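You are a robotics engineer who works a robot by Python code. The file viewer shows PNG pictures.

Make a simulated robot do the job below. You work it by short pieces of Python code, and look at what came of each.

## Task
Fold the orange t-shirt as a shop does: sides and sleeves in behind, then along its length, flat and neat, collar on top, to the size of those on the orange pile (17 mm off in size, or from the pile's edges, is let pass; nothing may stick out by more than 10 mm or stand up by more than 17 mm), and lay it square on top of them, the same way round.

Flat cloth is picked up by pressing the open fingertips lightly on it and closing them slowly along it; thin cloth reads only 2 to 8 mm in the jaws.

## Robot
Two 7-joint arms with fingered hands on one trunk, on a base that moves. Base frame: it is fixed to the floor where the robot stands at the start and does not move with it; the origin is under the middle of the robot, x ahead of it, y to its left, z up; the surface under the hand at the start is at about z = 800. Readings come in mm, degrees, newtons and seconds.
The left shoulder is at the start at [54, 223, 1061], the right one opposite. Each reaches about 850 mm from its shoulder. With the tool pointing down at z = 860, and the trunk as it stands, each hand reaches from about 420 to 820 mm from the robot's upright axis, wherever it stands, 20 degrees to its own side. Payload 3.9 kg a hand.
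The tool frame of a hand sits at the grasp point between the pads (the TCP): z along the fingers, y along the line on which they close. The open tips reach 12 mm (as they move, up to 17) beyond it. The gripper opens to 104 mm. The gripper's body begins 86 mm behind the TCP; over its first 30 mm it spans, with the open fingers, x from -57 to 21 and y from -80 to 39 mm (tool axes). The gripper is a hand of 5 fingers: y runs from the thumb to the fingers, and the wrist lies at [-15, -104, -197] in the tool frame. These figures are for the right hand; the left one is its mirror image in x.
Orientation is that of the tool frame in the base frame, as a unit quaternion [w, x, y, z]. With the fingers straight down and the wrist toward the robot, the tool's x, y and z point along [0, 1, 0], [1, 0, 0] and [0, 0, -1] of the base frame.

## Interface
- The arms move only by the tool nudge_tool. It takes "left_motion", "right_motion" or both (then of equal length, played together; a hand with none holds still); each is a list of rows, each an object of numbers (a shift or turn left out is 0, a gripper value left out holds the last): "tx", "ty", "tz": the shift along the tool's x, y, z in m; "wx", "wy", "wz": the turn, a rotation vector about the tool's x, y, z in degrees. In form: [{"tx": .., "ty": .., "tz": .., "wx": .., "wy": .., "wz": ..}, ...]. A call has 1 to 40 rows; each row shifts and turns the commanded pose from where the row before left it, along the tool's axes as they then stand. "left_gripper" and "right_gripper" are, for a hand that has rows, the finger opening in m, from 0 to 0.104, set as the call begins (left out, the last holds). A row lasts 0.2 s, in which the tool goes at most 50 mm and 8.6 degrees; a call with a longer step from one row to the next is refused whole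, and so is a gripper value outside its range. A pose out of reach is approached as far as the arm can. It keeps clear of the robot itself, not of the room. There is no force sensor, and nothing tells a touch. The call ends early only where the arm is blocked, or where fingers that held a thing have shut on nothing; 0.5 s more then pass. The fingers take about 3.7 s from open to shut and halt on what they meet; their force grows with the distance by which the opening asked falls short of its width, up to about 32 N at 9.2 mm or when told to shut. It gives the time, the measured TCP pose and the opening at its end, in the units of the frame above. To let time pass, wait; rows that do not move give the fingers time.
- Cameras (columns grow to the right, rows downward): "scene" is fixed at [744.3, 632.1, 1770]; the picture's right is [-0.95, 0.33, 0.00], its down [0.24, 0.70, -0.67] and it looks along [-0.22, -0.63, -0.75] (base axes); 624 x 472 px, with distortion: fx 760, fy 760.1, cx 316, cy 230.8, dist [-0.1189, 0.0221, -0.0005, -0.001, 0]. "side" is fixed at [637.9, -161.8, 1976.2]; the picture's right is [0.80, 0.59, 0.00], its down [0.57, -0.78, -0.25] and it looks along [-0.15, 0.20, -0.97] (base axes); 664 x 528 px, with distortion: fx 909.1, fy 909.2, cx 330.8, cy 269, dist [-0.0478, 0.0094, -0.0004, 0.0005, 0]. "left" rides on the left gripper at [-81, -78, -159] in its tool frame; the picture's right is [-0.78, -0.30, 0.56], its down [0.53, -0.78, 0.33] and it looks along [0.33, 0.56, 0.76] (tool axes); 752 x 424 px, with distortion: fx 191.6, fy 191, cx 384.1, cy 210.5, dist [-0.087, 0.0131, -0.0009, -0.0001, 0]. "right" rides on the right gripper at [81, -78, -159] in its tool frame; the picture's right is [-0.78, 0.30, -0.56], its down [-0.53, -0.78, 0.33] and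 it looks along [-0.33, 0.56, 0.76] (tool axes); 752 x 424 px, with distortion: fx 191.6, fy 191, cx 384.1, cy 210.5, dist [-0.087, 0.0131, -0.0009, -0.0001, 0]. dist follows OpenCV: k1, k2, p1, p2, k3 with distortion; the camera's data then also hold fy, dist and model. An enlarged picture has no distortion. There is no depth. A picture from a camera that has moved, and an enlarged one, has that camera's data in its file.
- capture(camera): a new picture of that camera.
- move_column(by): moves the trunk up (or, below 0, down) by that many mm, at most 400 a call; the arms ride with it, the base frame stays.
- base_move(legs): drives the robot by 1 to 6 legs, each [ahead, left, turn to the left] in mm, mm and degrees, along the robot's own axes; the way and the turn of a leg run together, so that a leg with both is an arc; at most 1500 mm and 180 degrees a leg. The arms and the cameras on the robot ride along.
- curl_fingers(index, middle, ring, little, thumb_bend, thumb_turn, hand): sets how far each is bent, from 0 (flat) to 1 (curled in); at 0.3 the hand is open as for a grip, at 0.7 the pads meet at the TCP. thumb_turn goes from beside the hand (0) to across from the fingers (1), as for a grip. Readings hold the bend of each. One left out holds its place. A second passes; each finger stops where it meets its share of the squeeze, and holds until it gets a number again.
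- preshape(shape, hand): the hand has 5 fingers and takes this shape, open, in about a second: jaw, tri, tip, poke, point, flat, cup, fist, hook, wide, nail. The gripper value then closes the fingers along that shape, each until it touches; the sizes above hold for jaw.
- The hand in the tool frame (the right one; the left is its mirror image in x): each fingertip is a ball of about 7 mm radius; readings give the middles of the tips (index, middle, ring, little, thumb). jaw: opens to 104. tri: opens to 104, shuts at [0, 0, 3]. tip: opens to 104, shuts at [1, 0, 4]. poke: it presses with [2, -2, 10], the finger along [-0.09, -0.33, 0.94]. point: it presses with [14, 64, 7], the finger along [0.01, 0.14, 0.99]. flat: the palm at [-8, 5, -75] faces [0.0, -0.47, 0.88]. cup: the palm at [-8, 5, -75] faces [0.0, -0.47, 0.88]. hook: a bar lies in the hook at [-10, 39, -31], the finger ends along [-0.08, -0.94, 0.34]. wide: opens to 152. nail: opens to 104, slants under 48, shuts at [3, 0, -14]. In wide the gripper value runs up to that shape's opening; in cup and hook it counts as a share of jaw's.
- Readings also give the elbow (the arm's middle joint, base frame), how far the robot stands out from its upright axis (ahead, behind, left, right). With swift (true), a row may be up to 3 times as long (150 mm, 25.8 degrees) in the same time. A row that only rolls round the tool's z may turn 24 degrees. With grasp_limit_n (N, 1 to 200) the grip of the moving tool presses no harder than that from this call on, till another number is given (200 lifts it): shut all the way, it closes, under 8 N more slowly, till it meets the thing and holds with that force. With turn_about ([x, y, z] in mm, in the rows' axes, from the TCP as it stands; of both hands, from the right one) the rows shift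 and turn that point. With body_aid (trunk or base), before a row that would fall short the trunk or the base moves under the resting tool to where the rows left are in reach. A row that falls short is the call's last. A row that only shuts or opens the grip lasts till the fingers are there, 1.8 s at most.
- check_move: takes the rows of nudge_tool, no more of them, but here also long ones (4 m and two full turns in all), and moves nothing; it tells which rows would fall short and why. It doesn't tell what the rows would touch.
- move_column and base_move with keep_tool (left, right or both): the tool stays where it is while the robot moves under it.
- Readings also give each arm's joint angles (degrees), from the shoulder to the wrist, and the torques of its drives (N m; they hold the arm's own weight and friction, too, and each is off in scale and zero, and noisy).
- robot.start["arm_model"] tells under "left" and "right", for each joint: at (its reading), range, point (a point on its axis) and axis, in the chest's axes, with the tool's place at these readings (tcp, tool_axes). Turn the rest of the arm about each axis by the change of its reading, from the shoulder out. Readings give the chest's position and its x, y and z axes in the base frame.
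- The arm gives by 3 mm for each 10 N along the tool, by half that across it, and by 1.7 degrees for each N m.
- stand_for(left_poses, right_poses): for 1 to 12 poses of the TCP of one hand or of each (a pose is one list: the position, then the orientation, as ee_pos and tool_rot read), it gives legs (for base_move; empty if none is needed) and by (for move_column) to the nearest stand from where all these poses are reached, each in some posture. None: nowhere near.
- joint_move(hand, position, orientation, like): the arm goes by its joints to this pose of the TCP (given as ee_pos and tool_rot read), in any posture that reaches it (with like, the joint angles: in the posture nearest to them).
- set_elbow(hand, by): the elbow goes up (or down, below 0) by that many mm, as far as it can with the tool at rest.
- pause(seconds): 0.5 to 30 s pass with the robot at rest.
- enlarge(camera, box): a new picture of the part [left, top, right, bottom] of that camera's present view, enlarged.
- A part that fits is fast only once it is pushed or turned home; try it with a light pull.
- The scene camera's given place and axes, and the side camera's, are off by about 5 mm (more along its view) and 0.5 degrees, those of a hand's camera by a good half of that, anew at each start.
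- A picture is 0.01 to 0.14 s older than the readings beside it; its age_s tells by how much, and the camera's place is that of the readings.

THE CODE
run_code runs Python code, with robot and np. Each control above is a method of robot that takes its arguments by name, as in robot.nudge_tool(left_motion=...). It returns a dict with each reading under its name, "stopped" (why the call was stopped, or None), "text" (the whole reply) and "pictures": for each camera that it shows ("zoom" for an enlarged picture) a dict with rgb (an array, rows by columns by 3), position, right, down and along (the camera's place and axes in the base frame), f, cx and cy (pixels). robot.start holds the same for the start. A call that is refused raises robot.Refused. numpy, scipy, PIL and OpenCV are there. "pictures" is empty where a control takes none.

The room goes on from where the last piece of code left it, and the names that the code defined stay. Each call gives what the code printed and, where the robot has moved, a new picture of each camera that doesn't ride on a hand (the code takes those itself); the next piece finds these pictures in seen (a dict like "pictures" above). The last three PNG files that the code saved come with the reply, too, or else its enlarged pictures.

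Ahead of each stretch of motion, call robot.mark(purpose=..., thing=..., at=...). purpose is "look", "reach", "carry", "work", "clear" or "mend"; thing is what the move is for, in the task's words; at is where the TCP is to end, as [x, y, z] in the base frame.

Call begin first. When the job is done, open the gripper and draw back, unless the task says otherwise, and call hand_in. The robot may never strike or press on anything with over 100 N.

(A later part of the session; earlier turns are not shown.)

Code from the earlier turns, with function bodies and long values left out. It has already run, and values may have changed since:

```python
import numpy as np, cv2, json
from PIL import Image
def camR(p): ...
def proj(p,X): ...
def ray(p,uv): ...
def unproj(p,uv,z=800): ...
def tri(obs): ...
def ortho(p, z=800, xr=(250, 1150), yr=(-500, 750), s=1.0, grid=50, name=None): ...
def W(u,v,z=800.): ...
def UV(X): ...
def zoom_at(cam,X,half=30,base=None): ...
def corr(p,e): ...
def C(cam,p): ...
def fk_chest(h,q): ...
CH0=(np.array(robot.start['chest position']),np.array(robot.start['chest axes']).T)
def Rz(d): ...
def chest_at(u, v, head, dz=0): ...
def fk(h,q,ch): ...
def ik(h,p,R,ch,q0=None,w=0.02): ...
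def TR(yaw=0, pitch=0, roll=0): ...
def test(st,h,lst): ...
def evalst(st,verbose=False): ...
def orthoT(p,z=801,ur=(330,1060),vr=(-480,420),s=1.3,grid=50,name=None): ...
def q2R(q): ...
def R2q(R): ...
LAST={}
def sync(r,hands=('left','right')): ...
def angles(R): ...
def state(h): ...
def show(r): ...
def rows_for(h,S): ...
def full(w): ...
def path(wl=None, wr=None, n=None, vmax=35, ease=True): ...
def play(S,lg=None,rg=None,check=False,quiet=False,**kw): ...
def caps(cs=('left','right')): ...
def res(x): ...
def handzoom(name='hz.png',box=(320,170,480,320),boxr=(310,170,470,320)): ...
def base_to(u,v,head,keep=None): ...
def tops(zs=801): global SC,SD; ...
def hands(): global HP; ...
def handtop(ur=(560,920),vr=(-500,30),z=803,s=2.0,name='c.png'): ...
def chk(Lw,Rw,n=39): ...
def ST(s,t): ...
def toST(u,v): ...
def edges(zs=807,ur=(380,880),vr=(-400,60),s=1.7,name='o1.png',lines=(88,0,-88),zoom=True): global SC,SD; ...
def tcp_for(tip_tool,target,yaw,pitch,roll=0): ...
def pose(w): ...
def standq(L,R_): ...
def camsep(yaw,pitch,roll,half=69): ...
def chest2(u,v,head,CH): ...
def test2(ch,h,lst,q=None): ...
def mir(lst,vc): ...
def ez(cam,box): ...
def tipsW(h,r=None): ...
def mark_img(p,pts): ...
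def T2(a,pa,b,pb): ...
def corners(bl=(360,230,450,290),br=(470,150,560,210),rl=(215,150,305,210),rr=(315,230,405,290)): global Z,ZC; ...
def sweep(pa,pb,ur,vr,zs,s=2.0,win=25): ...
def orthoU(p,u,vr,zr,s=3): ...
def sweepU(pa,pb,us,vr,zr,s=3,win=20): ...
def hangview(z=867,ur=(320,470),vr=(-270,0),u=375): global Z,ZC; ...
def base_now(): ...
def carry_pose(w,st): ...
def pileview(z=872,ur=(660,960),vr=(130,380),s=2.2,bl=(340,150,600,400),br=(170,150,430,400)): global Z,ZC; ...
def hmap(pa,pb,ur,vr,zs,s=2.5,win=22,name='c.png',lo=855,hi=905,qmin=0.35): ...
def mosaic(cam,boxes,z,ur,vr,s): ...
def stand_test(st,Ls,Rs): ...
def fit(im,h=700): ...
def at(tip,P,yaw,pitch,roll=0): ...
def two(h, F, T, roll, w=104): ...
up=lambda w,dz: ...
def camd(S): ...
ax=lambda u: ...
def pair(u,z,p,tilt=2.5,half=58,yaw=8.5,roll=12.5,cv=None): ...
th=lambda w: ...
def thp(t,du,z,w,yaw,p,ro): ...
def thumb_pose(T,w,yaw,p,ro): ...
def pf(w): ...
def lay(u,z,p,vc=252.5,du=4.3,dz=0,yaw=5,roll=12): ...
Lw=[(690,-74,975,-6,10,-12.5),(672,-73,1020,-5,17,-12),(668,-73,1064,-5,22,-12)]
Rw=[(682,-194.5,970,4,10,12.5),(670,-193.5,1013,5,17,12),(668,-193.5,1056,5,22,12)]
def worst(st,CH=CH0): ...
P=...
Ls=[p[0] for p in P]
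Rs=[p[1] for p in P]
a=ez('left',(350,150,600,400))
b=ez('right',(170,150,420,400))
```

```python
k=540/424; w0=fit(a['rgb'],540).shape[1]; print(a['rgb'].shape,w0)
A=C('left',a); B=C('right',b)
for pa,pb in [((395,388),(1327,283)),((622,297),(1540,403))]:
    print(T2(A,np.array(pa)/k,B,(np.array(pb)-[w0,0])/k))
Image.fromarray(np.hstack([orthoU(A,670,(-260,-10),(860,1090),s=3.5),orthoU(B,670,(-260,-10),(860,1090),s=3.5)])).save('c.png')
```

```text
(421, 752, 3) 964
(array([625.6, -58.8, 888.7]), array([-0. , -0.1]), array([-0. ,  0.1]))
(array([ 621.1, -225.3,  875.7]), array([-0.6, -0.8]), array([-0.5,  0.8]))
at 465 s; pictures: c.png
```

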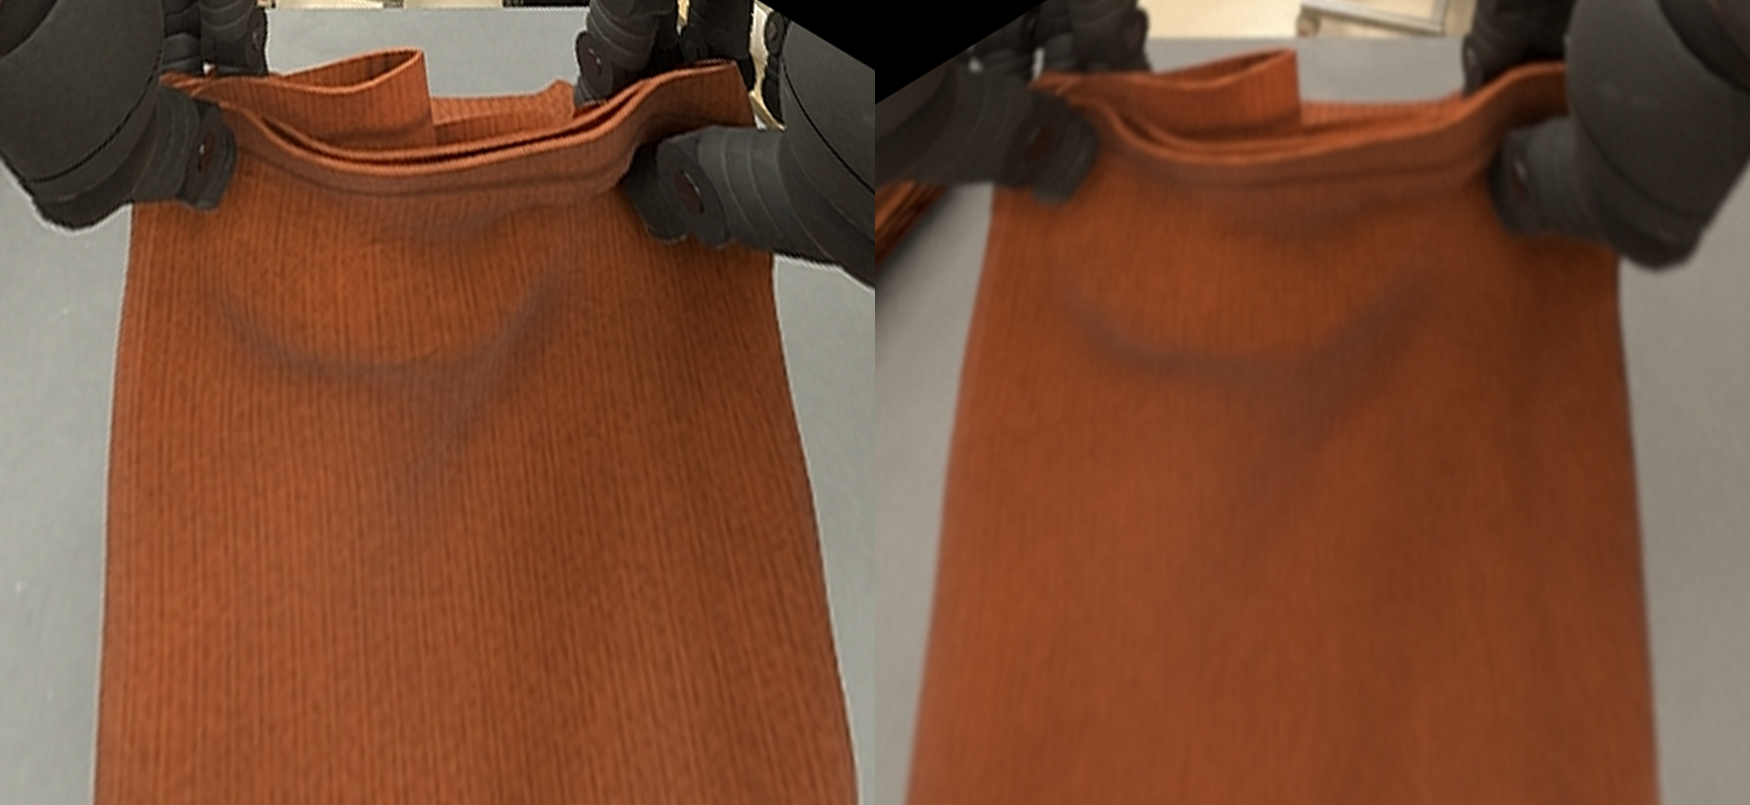

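```python
ST_=(180,88,8)
P=[lay(900,1076,28,du=0),lay(995,1072,34,du=0),lay(995,1015,34,du=0),lay(930,1015,30,du=0),lay(845,980,28),lay(795,920,29),lay(755,884,30),lay(715,884,30),lay(690,930,22)]
Ls=[p[0] for p in P]; Rs=[p[1] for p in P]
for st in [ST_,(165,88,8),(180,110,8),(180,66,8)]: print(st,*worst(st))
test2(chest2(*ST_,CH0),'right',Rs[:3]); test2(chest2(*ST_,CH0),'left',Ls[:3])
cl=carry_pose(Ls[0],ST_); cr=carry_pose(Rs[0],ST_); print(np.round(cl,1),np.round(cr,1))
print(camd(path([cl],[cr]))); chk([cl],[cr],n=10)
```

```text
(180, 88, 8) [0. 0. 0. 0. 0. 0. 0. 0. 0.] [0. 0. 0. 0. 0. 0. 0. 0. 0.]
(165, 88, 8) [0.  2.1 0.  0.  0.  0.  0.  0.  0. ] [0. 0. 0. 0. 0. 0. 0. 0. 0.]
(180, 110, 8) [0. 0. 0. 0. 0. 0. 0. 0. 0.] [0. 0. 0. 0. 0. 0. 0. 0. 0.]
(180, 66, 8) [0. 0. 0. 0. 0. 0. 0. 0. 0.] [0. 0. 0. 0. 0. 0. 0. 0. 0.]
right (900, 196.0, 1076, 5, 28, 12) err 0.0 [ 107.   13.  -78.   70. -140.   64. -112.] elbow [ 589. -133. 1110.]
right (995, 196.0, 1072, 5, 34, 12) err 0.0 [ 106.    2.  -78.   39. -139.   43. -124.] elbow [ 585.  -71. 1105.]
right (995, 196.0, 1015, 5, 34, 12) err 0.0 [ 100.    4.  -80.   43. -147.   41. -116.] elbow [ 590.  -83. 1074.]
left (900, 316.0, 1076, -5, 28, -12) err 0.0 [ 88.  22. -40.  69.  50. -62.  19.] elbow [ 490.  469. 1020.]
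left (995, 316.0, 1072, -5, 34, -12) err 0.0 [ 98.   7. -37.  29.  57. -42.  -6.] elbow [ 522.  391. 1071.]
left (995, 316.0, 1015, -5, 34, -12) err 0.0 [ 90.   9. -37.  36.  56. -39.  -4.] elbow [ 517.  402. 1028.]
[ 884.7  -23.5 1076.   -13.3   28.   -12. ] [ 867.4 -142.2 1076.    -3.3   28.    12. ]
[53. 53. 53. 53. 53. 53. 54. 54. 54. 54.]
every row is in reach
at 465 s; pictures: scene, side
```

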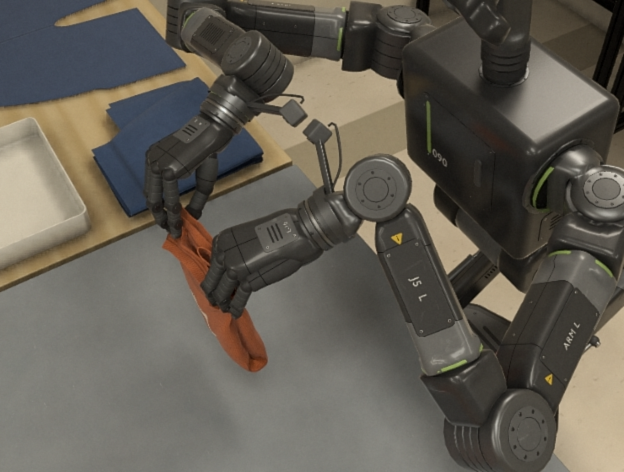

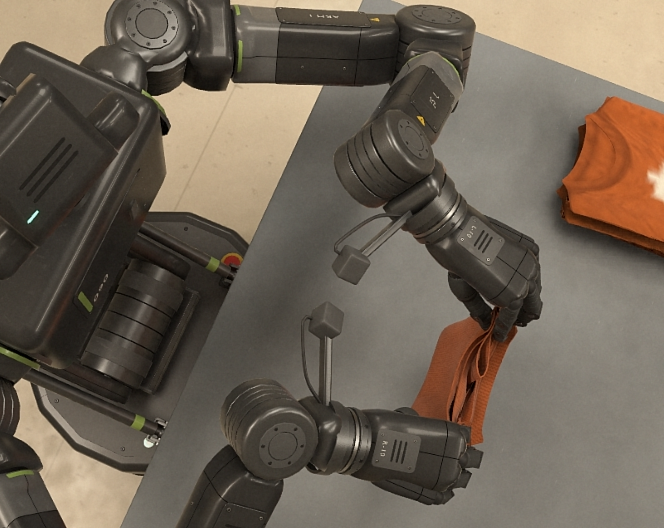

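```python
robot.mark(purpose='carry',thing='folded orange t-shirt',at=W(760,196,884).tolist())
r=play(path([cl],[cr],vmax=28),quiet=True)
r=base_to(185,88,8)
print(base_now())
a=ez('left',(330,130,620,424)); b=ez('right',(150,130,440,424))
Image.fromarray(np.hstack([fit(a['rgb'],540),fit(b['rgb'],540)])).save('z.png')
A=C('left',a); B=C('right',b); D=C('side',ez('side',(520,50,664,280)))
Image.fromarray(np.hstack([np.array(orthoT(p,z=855,ur=(660,980),vr=(120,380),s=2.4,grid=20)) for p in (A,D,B)])).save('o1.png')
```

```text
t 471.1 stopped None
left uv [ 888.7  321.  1075.7] ang [ -4.9  28.  -12.3] dcmd [0. 0. 0.] w 0.0
   q [ 89.2  23.  -41.6  69.9  51.4 -61.3  20.4] tq [17.62, -0.21, 5.0, 4.67, -0.2, 1.14, 0.13] elb [ 477.2  479.7 1024. ]
   tips [[-6.4, 5.0, 5.6], [14.1, 4.3, 5.6], [27.4, -0.5, 0.3], [43.5, 2.0, -11.7], [-0.1, -10.7, 4.2]] bend [0.67, 0.7, 0.72, 0.72, 0.7, 1.0]
right uv [ 888.4  199.7 1075.2] ang [ 5.3 28.1 11.8] dcmd [0. 0. 0.] w 0.0
   q [ 106.6   13.8  -76.6   71.8 -140.    64.7 -112.4] tq [12.55, 0.61, 6.27, 0.22, -1.1, -0.5, 0.0] elb [ 578.8 -133.7 1108. ]
   tips [[6.3, 6.6, 5.3], [-10.5, 4.0, 6.0], [-28.2, 1.3, 0.3], [-42.4, 1.8, -13.8], [3.3, -10.2, 2.6]] bend [0.66, 0.7, 0.71, 0.72, 0.68, 1.0]
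base [142.5, 126.9, 21.4] chest [159.9, 138.4, 1065.8] moved {'left': array([  4. , 344.5,  -0.3,   8.4,  -0. ,  -0.3]), 'right': array([ 21. , 341.9,  -0.8,   8.6,   0.1,  -0.2])}
(np.float64(167.71271907646755), np.float64(91.00716378383561), 8.2)
at 472 s; pictures: scene, side, z.png, o1.png
```

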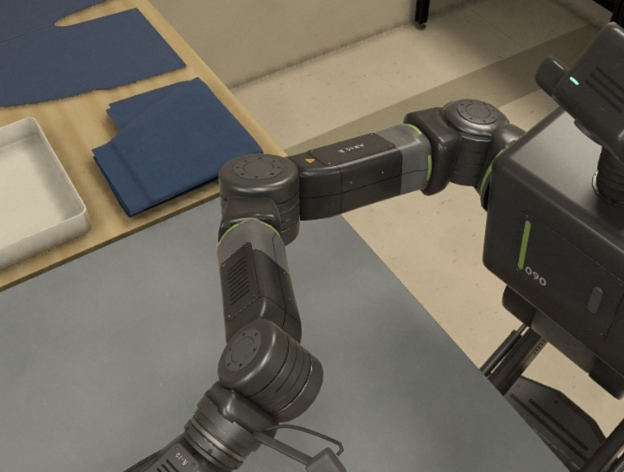

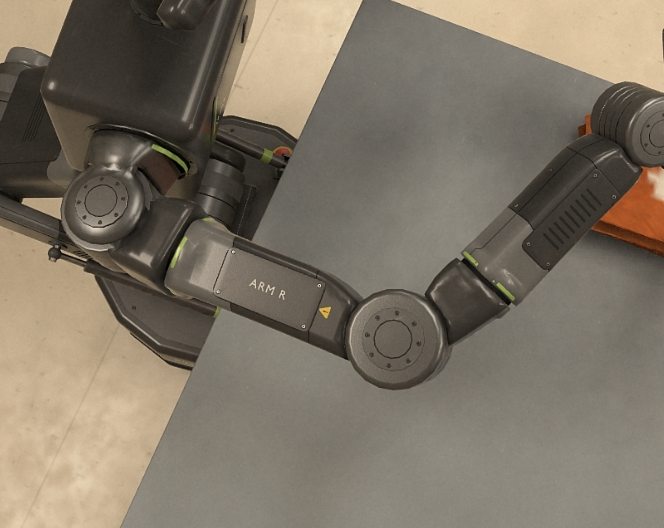

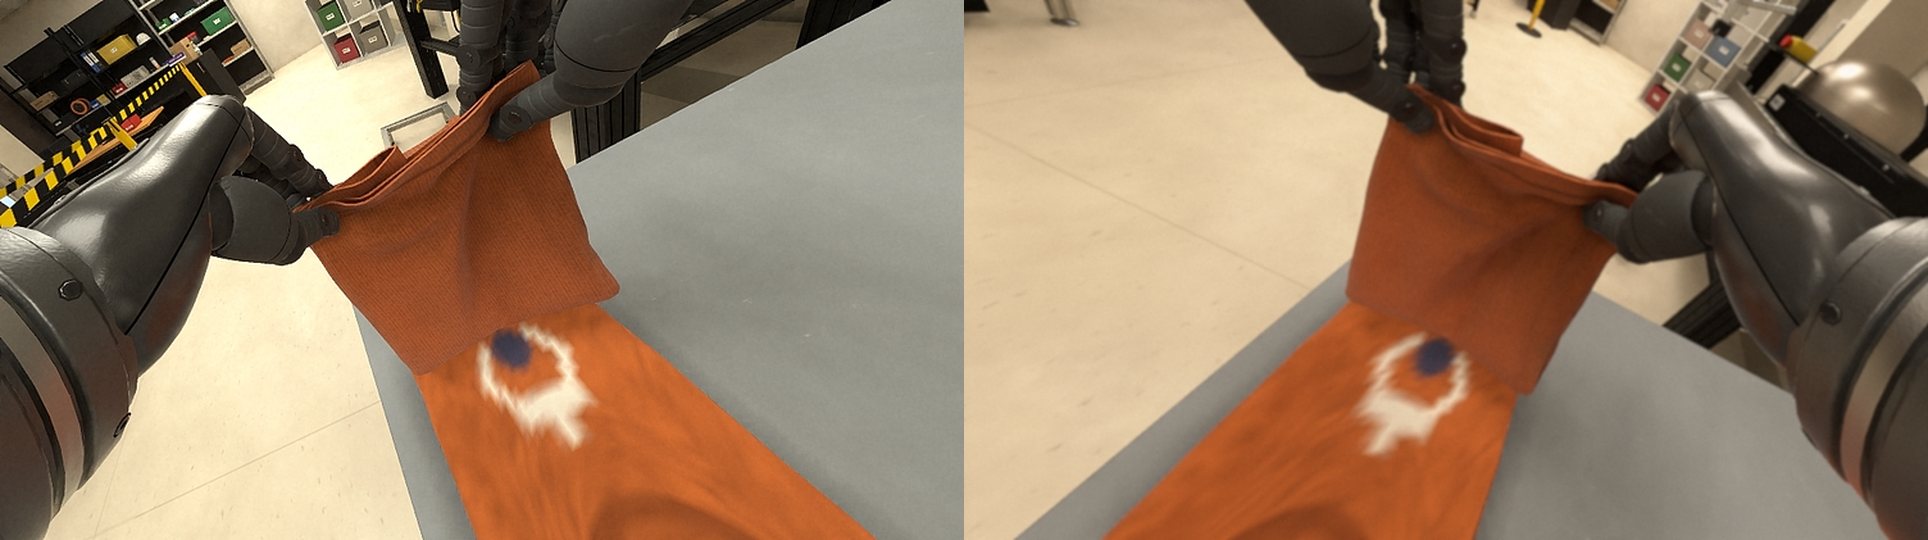

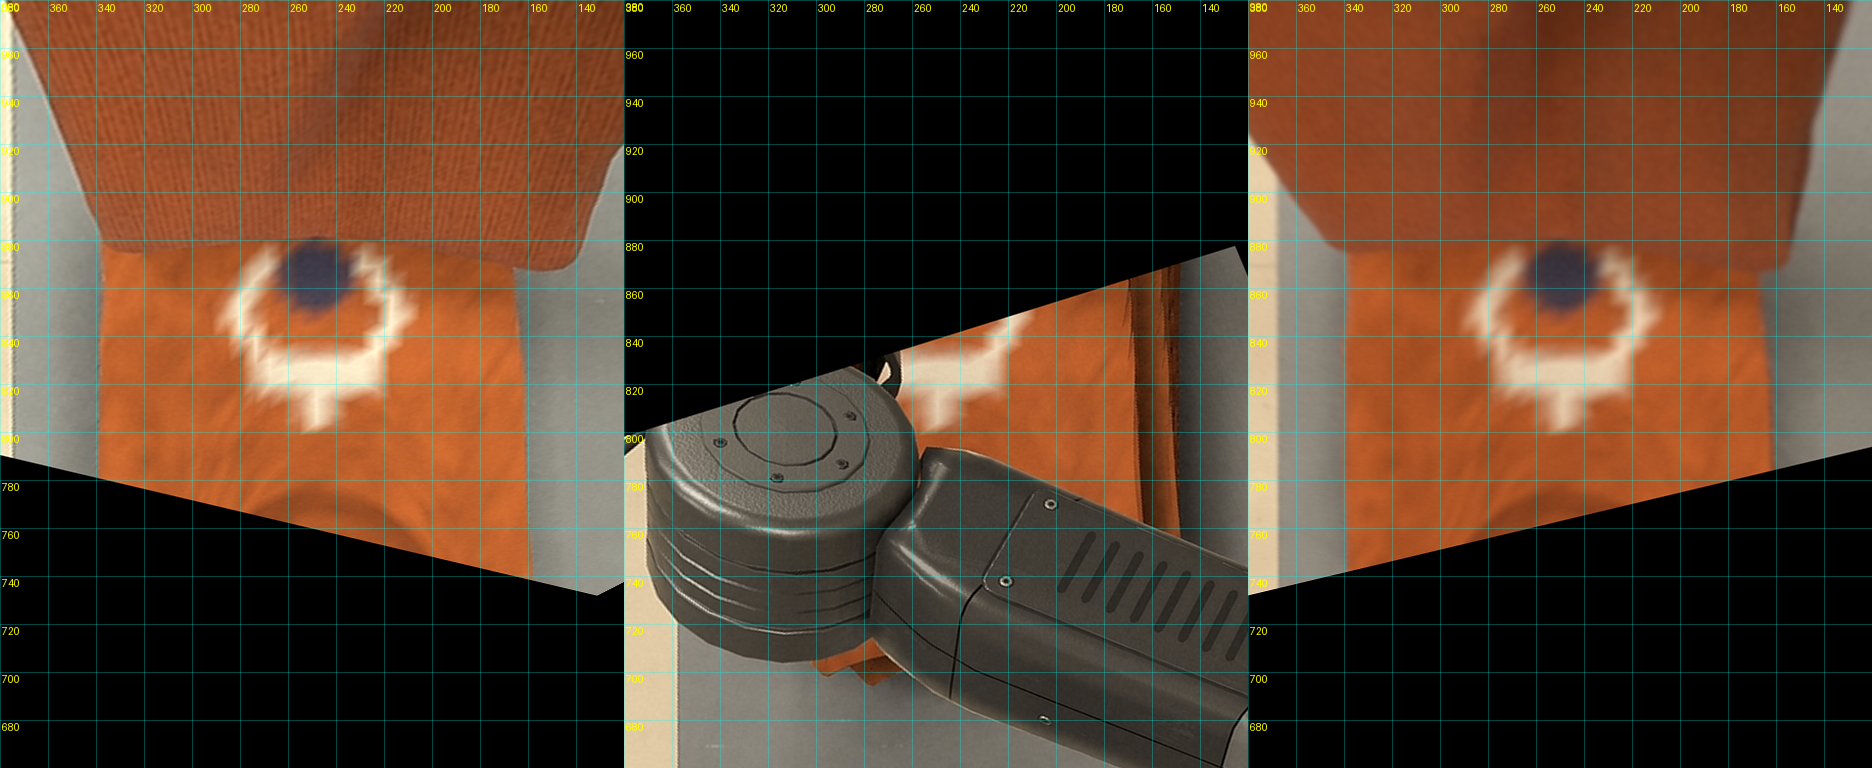

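```python
k=540/421; w0=964
for pa,pb in [((419,372),(1348,298)),((618,294),(1531,392))]:
    print(T2(A,np.array(pa)/k,B,(np.array(pb)-[w0,0])/k))
vc=256.5
P=[lay(950,1076,32,vc,du=0),lay(992,1066,36,vc,du=0),lay(994,1020,36,vc,du=0),lay(930,1016,31,vc,du=0),lay(880,1000,29,vc,du=0),lay(845,978,28,vc,du=1),lay(812,948,28,vc,du=1),lay(790,920,29,vc,du=2),lay(770,898,30,vc,du=2),lay(752,886,30,vc,du=2)]
Ls=[p[0] for p in P]; Rs=[p[1] for p in P]
print(camd(path(Ls,Rs)).min()); chk(Ls,Rs)
```

```text
(array([855.6, 324.8, 905.2]), array([0.6, 1.3]), array([ 1. , -1.2]))
(array([848.6, 168.2, 907.2]), array([-1.4, -1.6]), array([-0.8,  1.7]))
54.0
every row is in reach
at 472 s; pictures: scene, side
```

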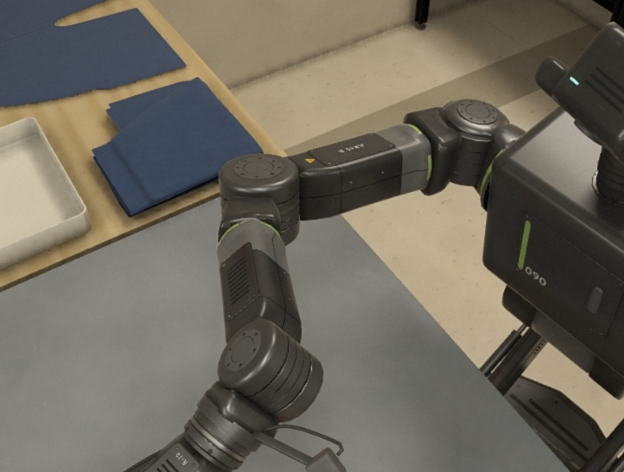

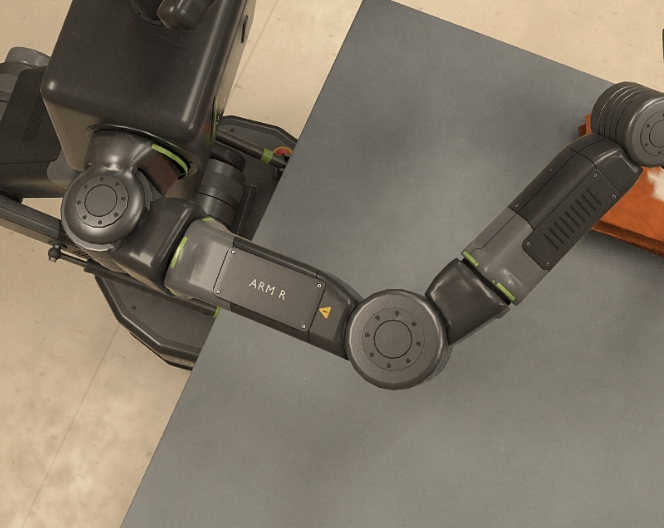

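```python
vc=255
P=[lay(945,1072,32,vc,du=0,dz=2),lay(978,1050,35,vc,du=0,dz=3),lay(974,1012,35,vc,du=0,dz=3),lay(925,1008,31,vc,du=0,dz=3),lay(885,999,29,vc,du=1,dz=3),lay(850,978,28,vc,du=1.5,dz=2.5),lay(818,950,28,vc,du=2,dz=2),lay(795,923,29,vc,du=2.5,dz=1),lay(774,901,30,vc,du=3,dz=0)]
Ls=[p[0] for p in P]; Rs=[p[1] for p in P]
assert chk(Ls,Rs)
r=play(path(Ls,Rs,vmax=20))
hands()
a=ez('left',(370,110,620,330)); b=ez('right',(150,110,400,330))
Image.fromarray(np.hstack([fit(a['rgb'],540),fit(b['rgb'],540)])).save('z.png')
A=C('left',a); B=C('right',b); D=C('side',ez('side',(520,50,664,280)))
Image.fromarray(np.hstack([np.array(orthoT(p,z=868,ur=(660,980),vr=(120,380),s=2.4,grid=20)) for p in (A,D,B)])).save('o1.png')
```

```text
every row is in reach
t 476.7 stopped None
left uv [770.6 317.6 901.3] ang [ -5.1  29.7 -12.1] dcmd [-0.4 -0.9  0.3] w 0.0
   q [ 55.2  39.1 -38.4 107.4  35.4 -53.3  36.9] tq [12.84, 2.3, 5.84, 4.02, -0.37, 0.84, 0.09] elb [362.2 545.7 891. ]
   tips [[-6.4, 5.0, 5.6], [14.1, 4.3, 5.6], [27.4, -0.5, 0.3], [43.5, 2.0, -11.7], [-0.1, -10.7, 4.2]] bend [0.67, 0.7, 0.72, 0.72, 0.7, 1.0]
right uv [776.8 197.7 900.9] ang [ 5.  29.8 11.9] dcmd [-0.2 -0.8 -0.1] w 0.0
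   q [  93.    21.6  -91.3  103.5 -163.8   75.1  -82.7] tq [10.01, -0.5, 7.11, 0.68, -1.01, -0.12, -0.11] elb [ 575.8 -177.2 1028. ]
   tips [[6.3, 6.6, 5.3], [-10.5, 4.0, 6.0], [-28.2, 1.3, 0.3], [-42.4, 1.8, -13.8], [3.3, -10.2, 2.6]] bend [0.66, 0.7, 0.71, 0.72, 0.68, 1.0]
at 477 s; pictures: scene, side, h.png, z.png, o1.png
```

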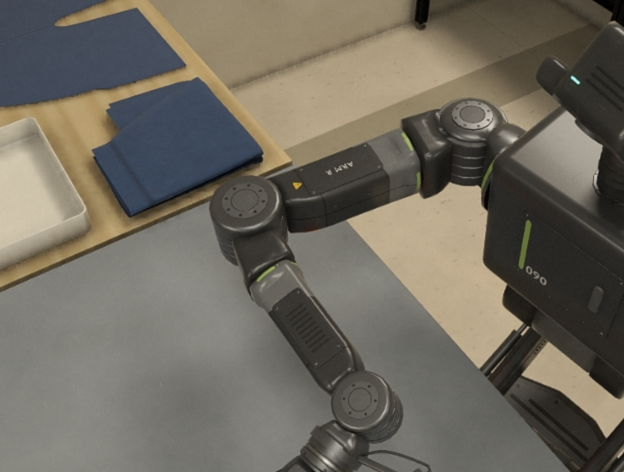

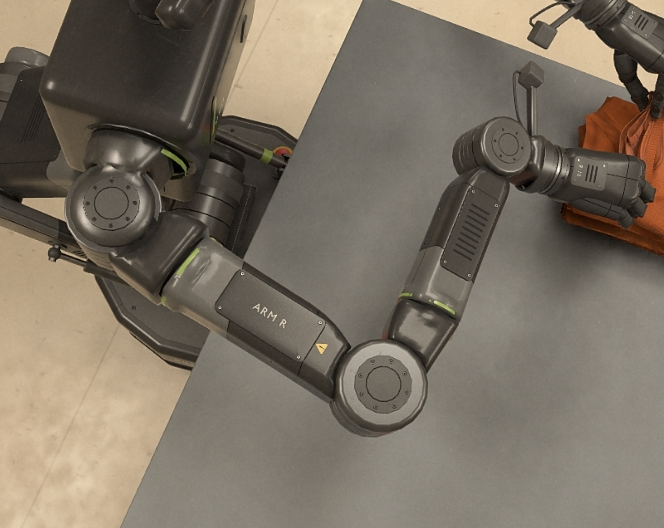

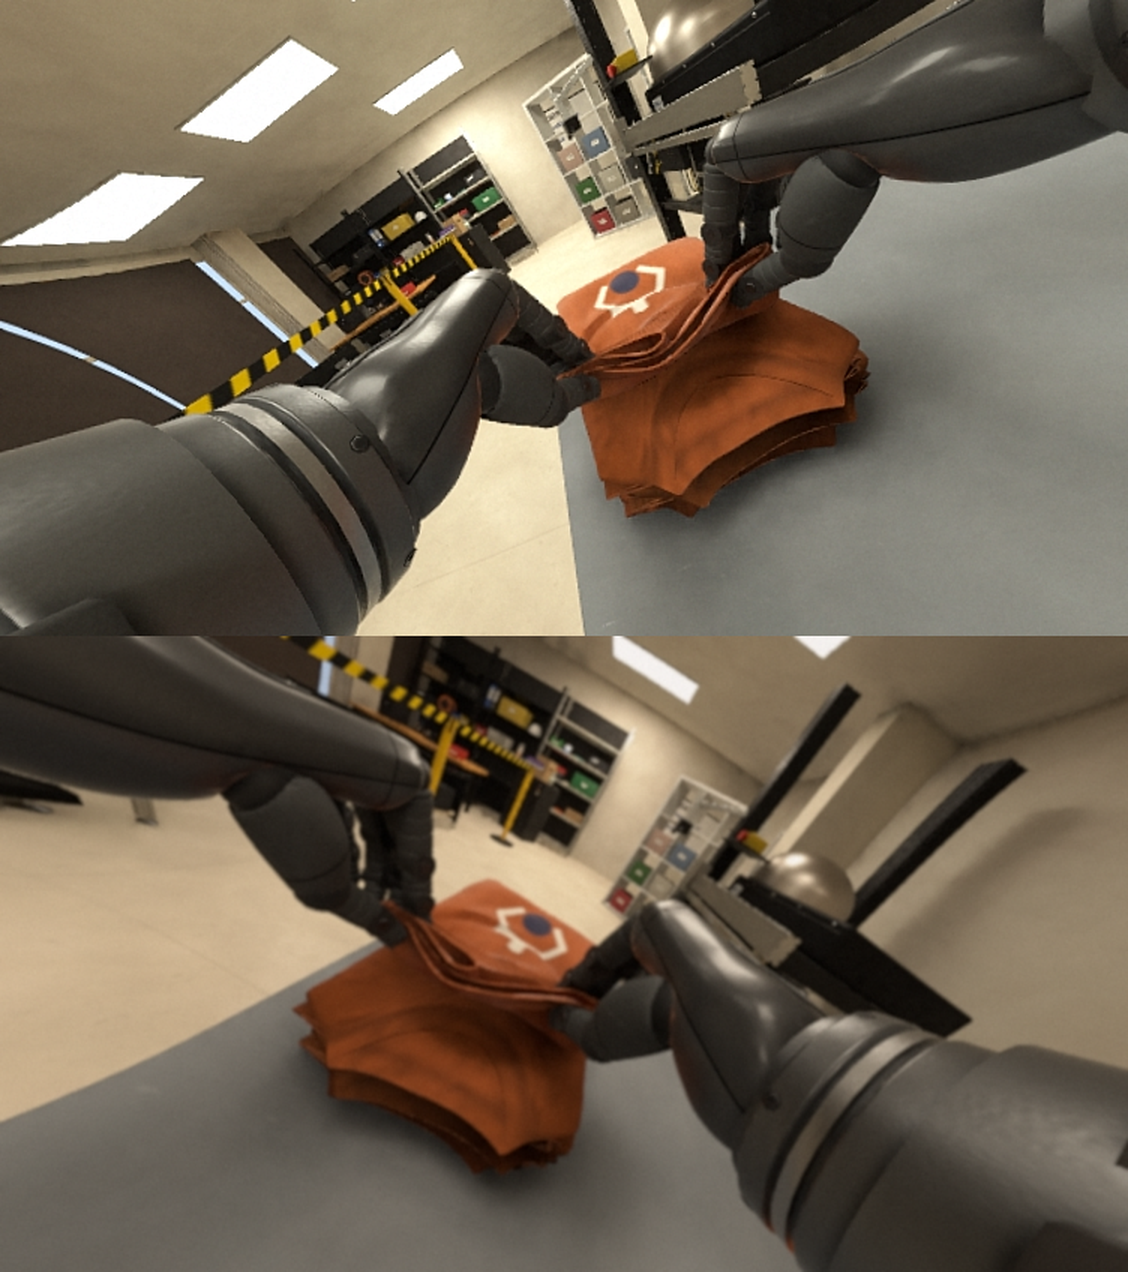

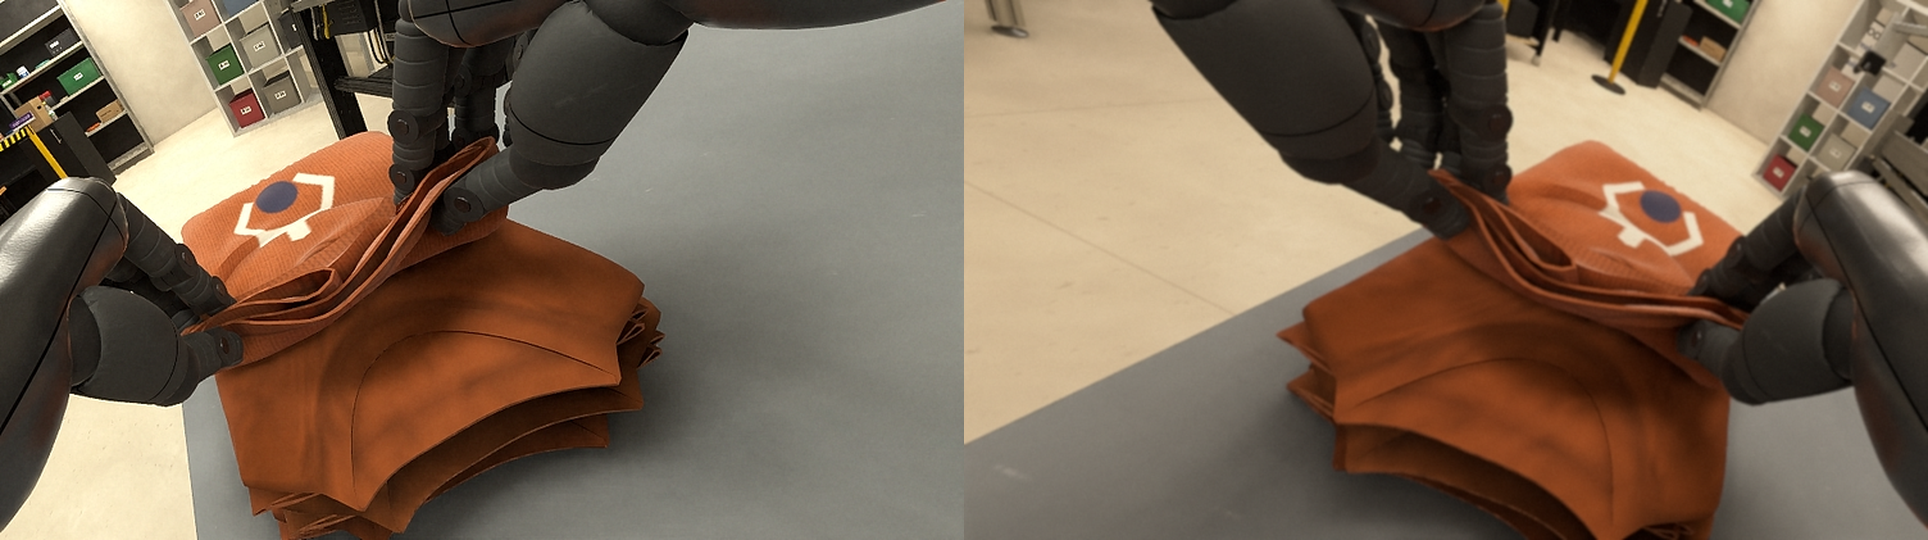

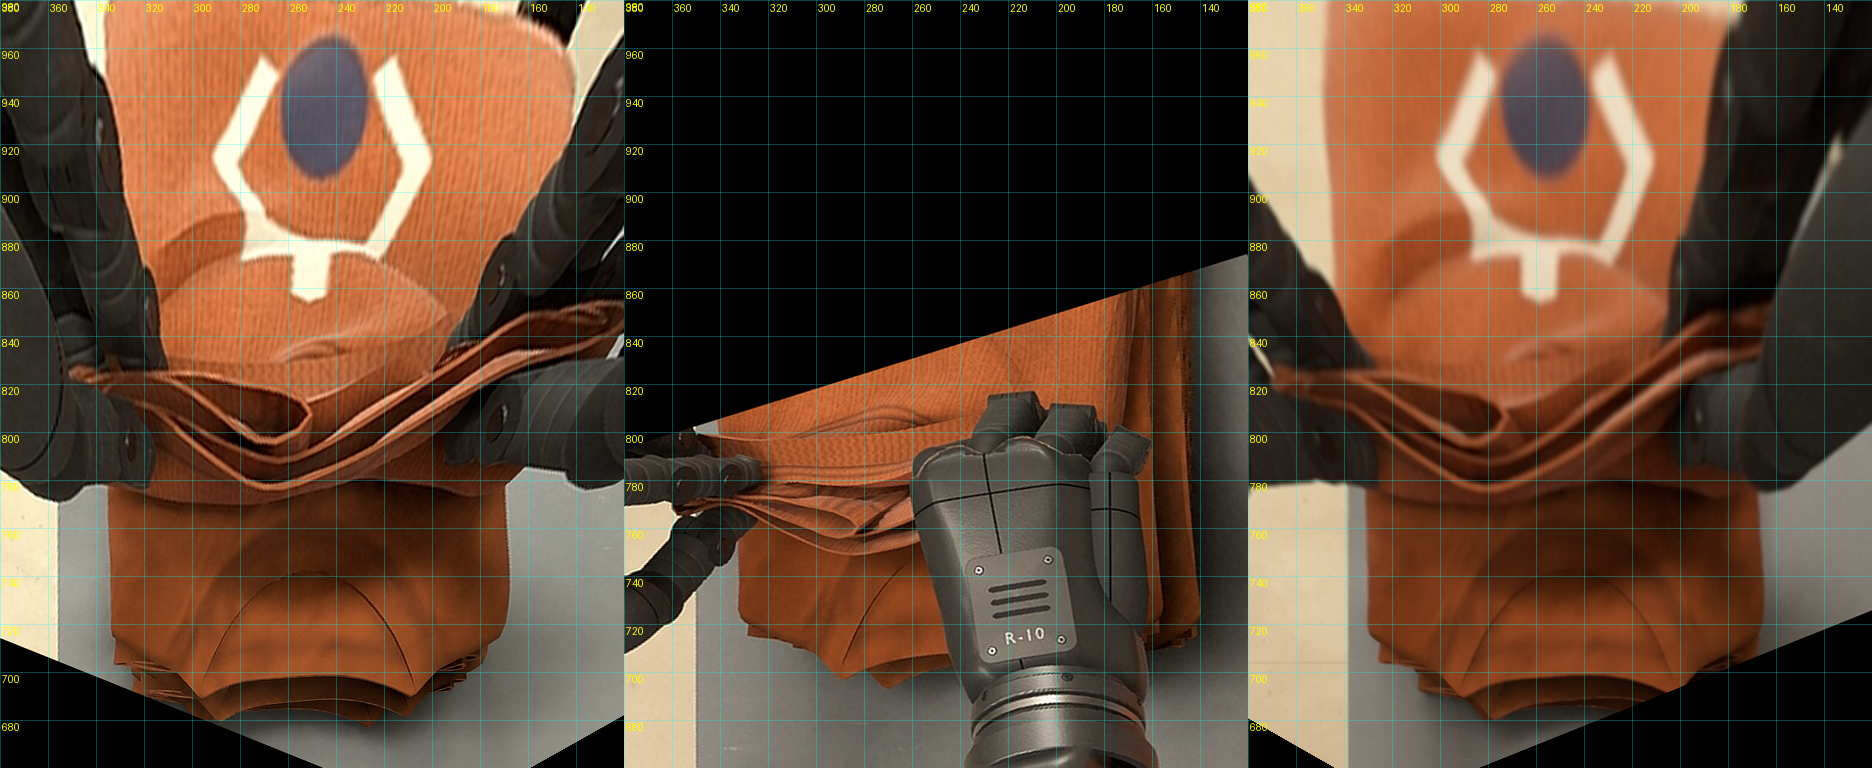

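```python
k=540/a['rgb'].shape[0]; w0=fit(a['rgb'],540).shape[1]
for nm,pa,pb in [('dot',(276,197),(1662,207)),('stem',(299,238),(1630,246)),('Lcorner',(186,226),(1588,141))]:
    print(nm,T2(A,np.array(pa)/k,B,(np.array(pb)-[w0,0])/k))
a2=ez('left',(360,140,490,250)); b2=ez('right',(280,140,410,250)); A2=C('left',a2); B2=C('right',b2)
Image.fromarray(np.hstack([fit(a2['rgb'],540),fit(b2['rgb'],540)])).save('z.png')
H,Q,I=hmap(A2,B2,(780,970),(150,360),np.arange(855,915,1.),s=4,win=30,lo=865,hi=905)
Image.fromarray(np.hstack([np.array(orthoT(p,z=882,ur=(780,980),vr=(140,360),s=3.6,grid=20)) for p in (A2,B2)])).save('o1.png')
```

```text
dot (array([889. , 251.2, 888.4]), array([-0. , -0.1]), array([-0.1,  0.1]))
stem (array([849.3, 254.7, 871.7]), array([0.3, 0.5]), array([ 0.2, -0.5]))
Lcorner (array([898.2, 320. , 900.3]), array([0.1, 0.1]), array([-0., -0.]))
at 477 s; pictures: z.png, c.png, o1.png
```

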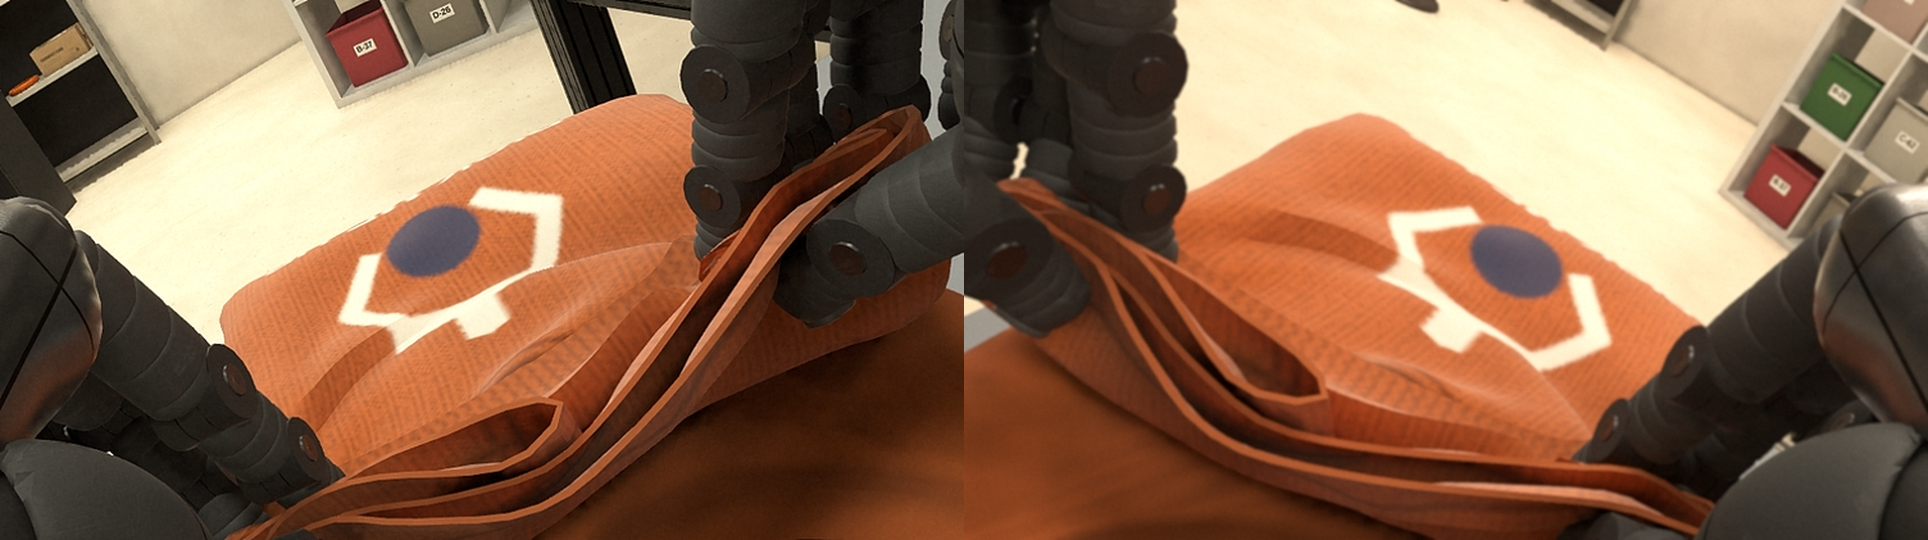

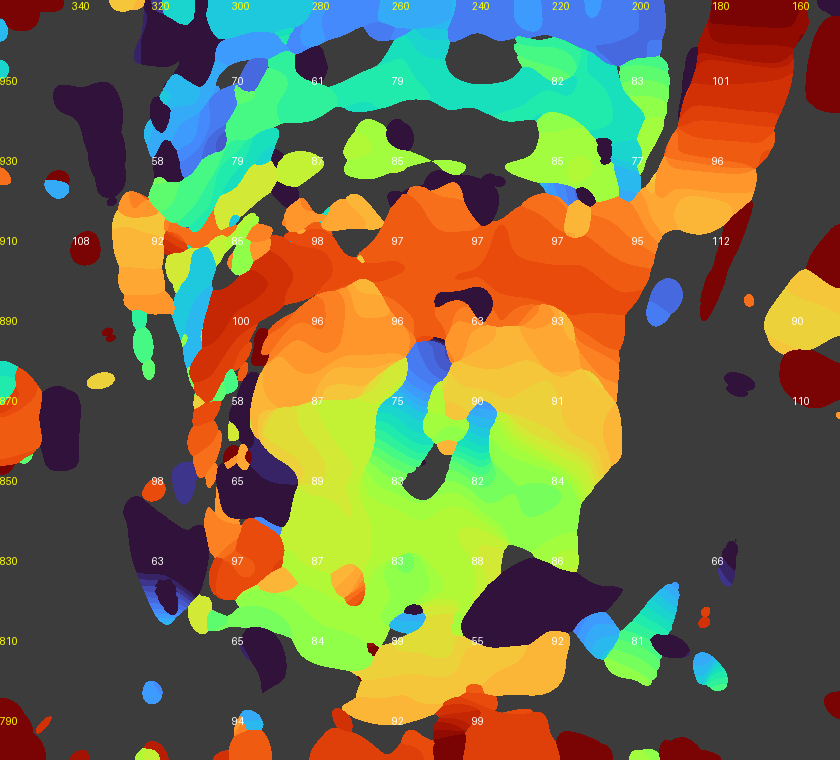

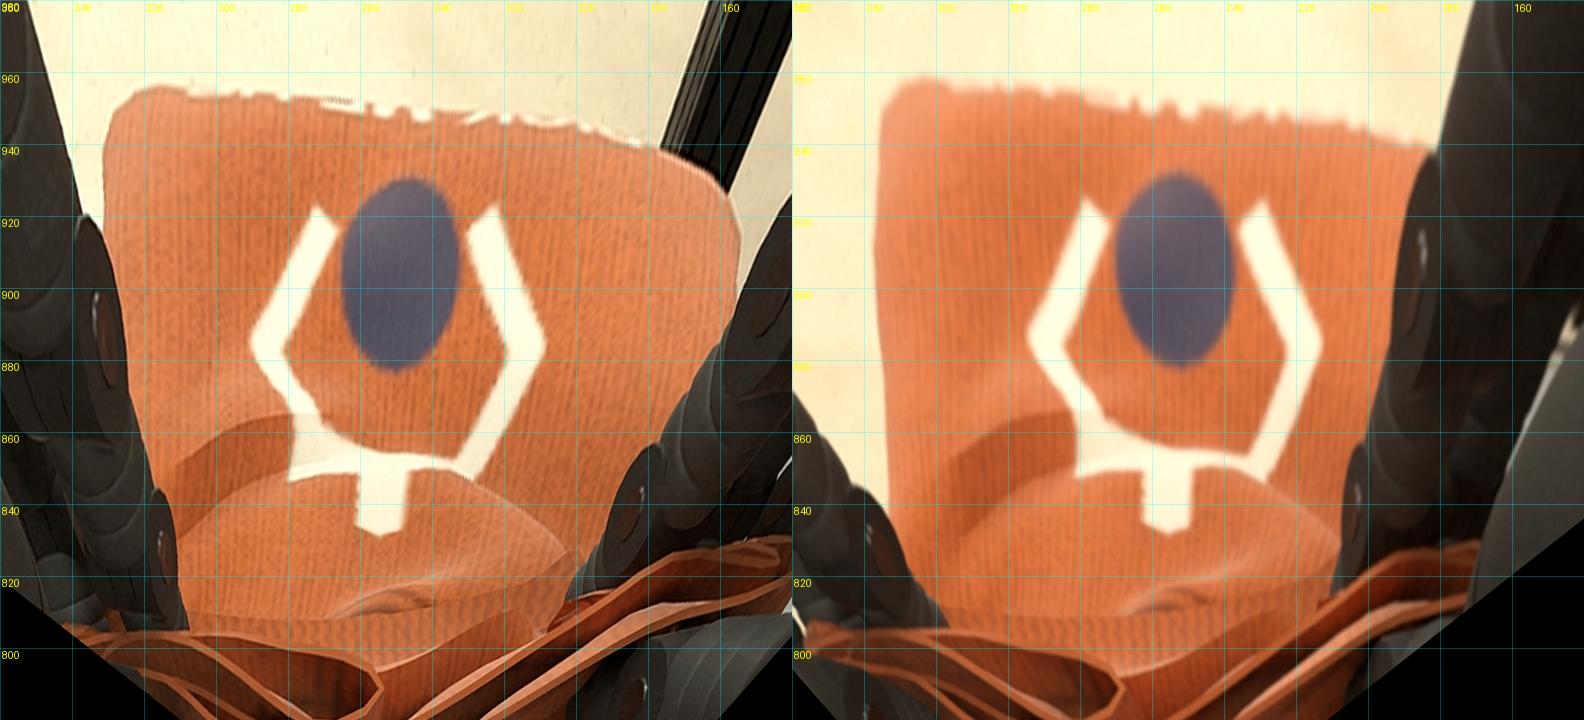

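```python
P=[lay(760,890,30,254,du=5),lay(750,881,30,253.5,du=6)]
Ls=[p[0] for p in P]; Rs=[p[1] for p in P]
assert chk(Ls,Rs,n=8)
r=play(path(Ls,Rs,n=6))
a2=ez('left',(360,140,490,250)); b2=ez('right',(280,140,410,250)); A2=C('left',a2); B2=C('right',b2)
Image.fromarray(np.hstack([fit(a2['rgb'],540),fit(b2['rgb'],540)])).save('z.png')
H,Q,I=hmap(A2,B2,(760,950),(150,360),np.arange(855,915,1.),s=4,win=30,lo=865,hi=905)
Image.fromarray(np.hstack([np.array(orthoT(p,z=888,ur=(760,960),vr=(140,360),s=3.6,grid=20)) for p in (A2,B2)])).save('o1.png')
```

```text
every row is in reach
t 478.3 stopped None
left uv [744.2 315.7 883.8] ang [ -5.1  30.3 -12. ] dcmd [ 0.2 -1.3  2.8] w 0.0
   q [ 50.2  42.  -38.1 113.   31.7 -52.   40.5] tq [9.4, 3.46, 3.37, 3.86, 0.21, -0.02, 0.1] elb [338.8 555.3 881. ]
   tips [[-6.4, 5.0, 5.6], [13.8, 6.3, 5.0], [26.8, 0.0, 0.1], [43.5, 2.0, -11.7], [-0.1, -10.7, 4.2]] bend [0.68, 0.69, 0.72, 0.72, 0.7, 1.0]
right uv [757.2 195.6 887. ] ang [ 4.9 30.6 12.1] dcmd [ 1.2 -1.4  6. ] w 0.0
   q [  98.6   21.2 -100.9  107.2 -164.    76.2  -72.9] tq [6.42, -0.79, 2.55, 2.08, 1.23, -0.19, -0.18] elb [ 577.4 -174.5 1054. ]
   tips [[6.3, 6.6, 5.3], [-10.9, 5.9, 6.1], [-28.2, 1.3, 0.3], [-42.4, 1.8, -13.8], [3.3, -10.2, 2.6]] bend [0.65, 0.7, 0.71, 0.72, 0.68, 1.0]
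at 478 s; pictures: scene, side, z.png, c.png, o1.png
```

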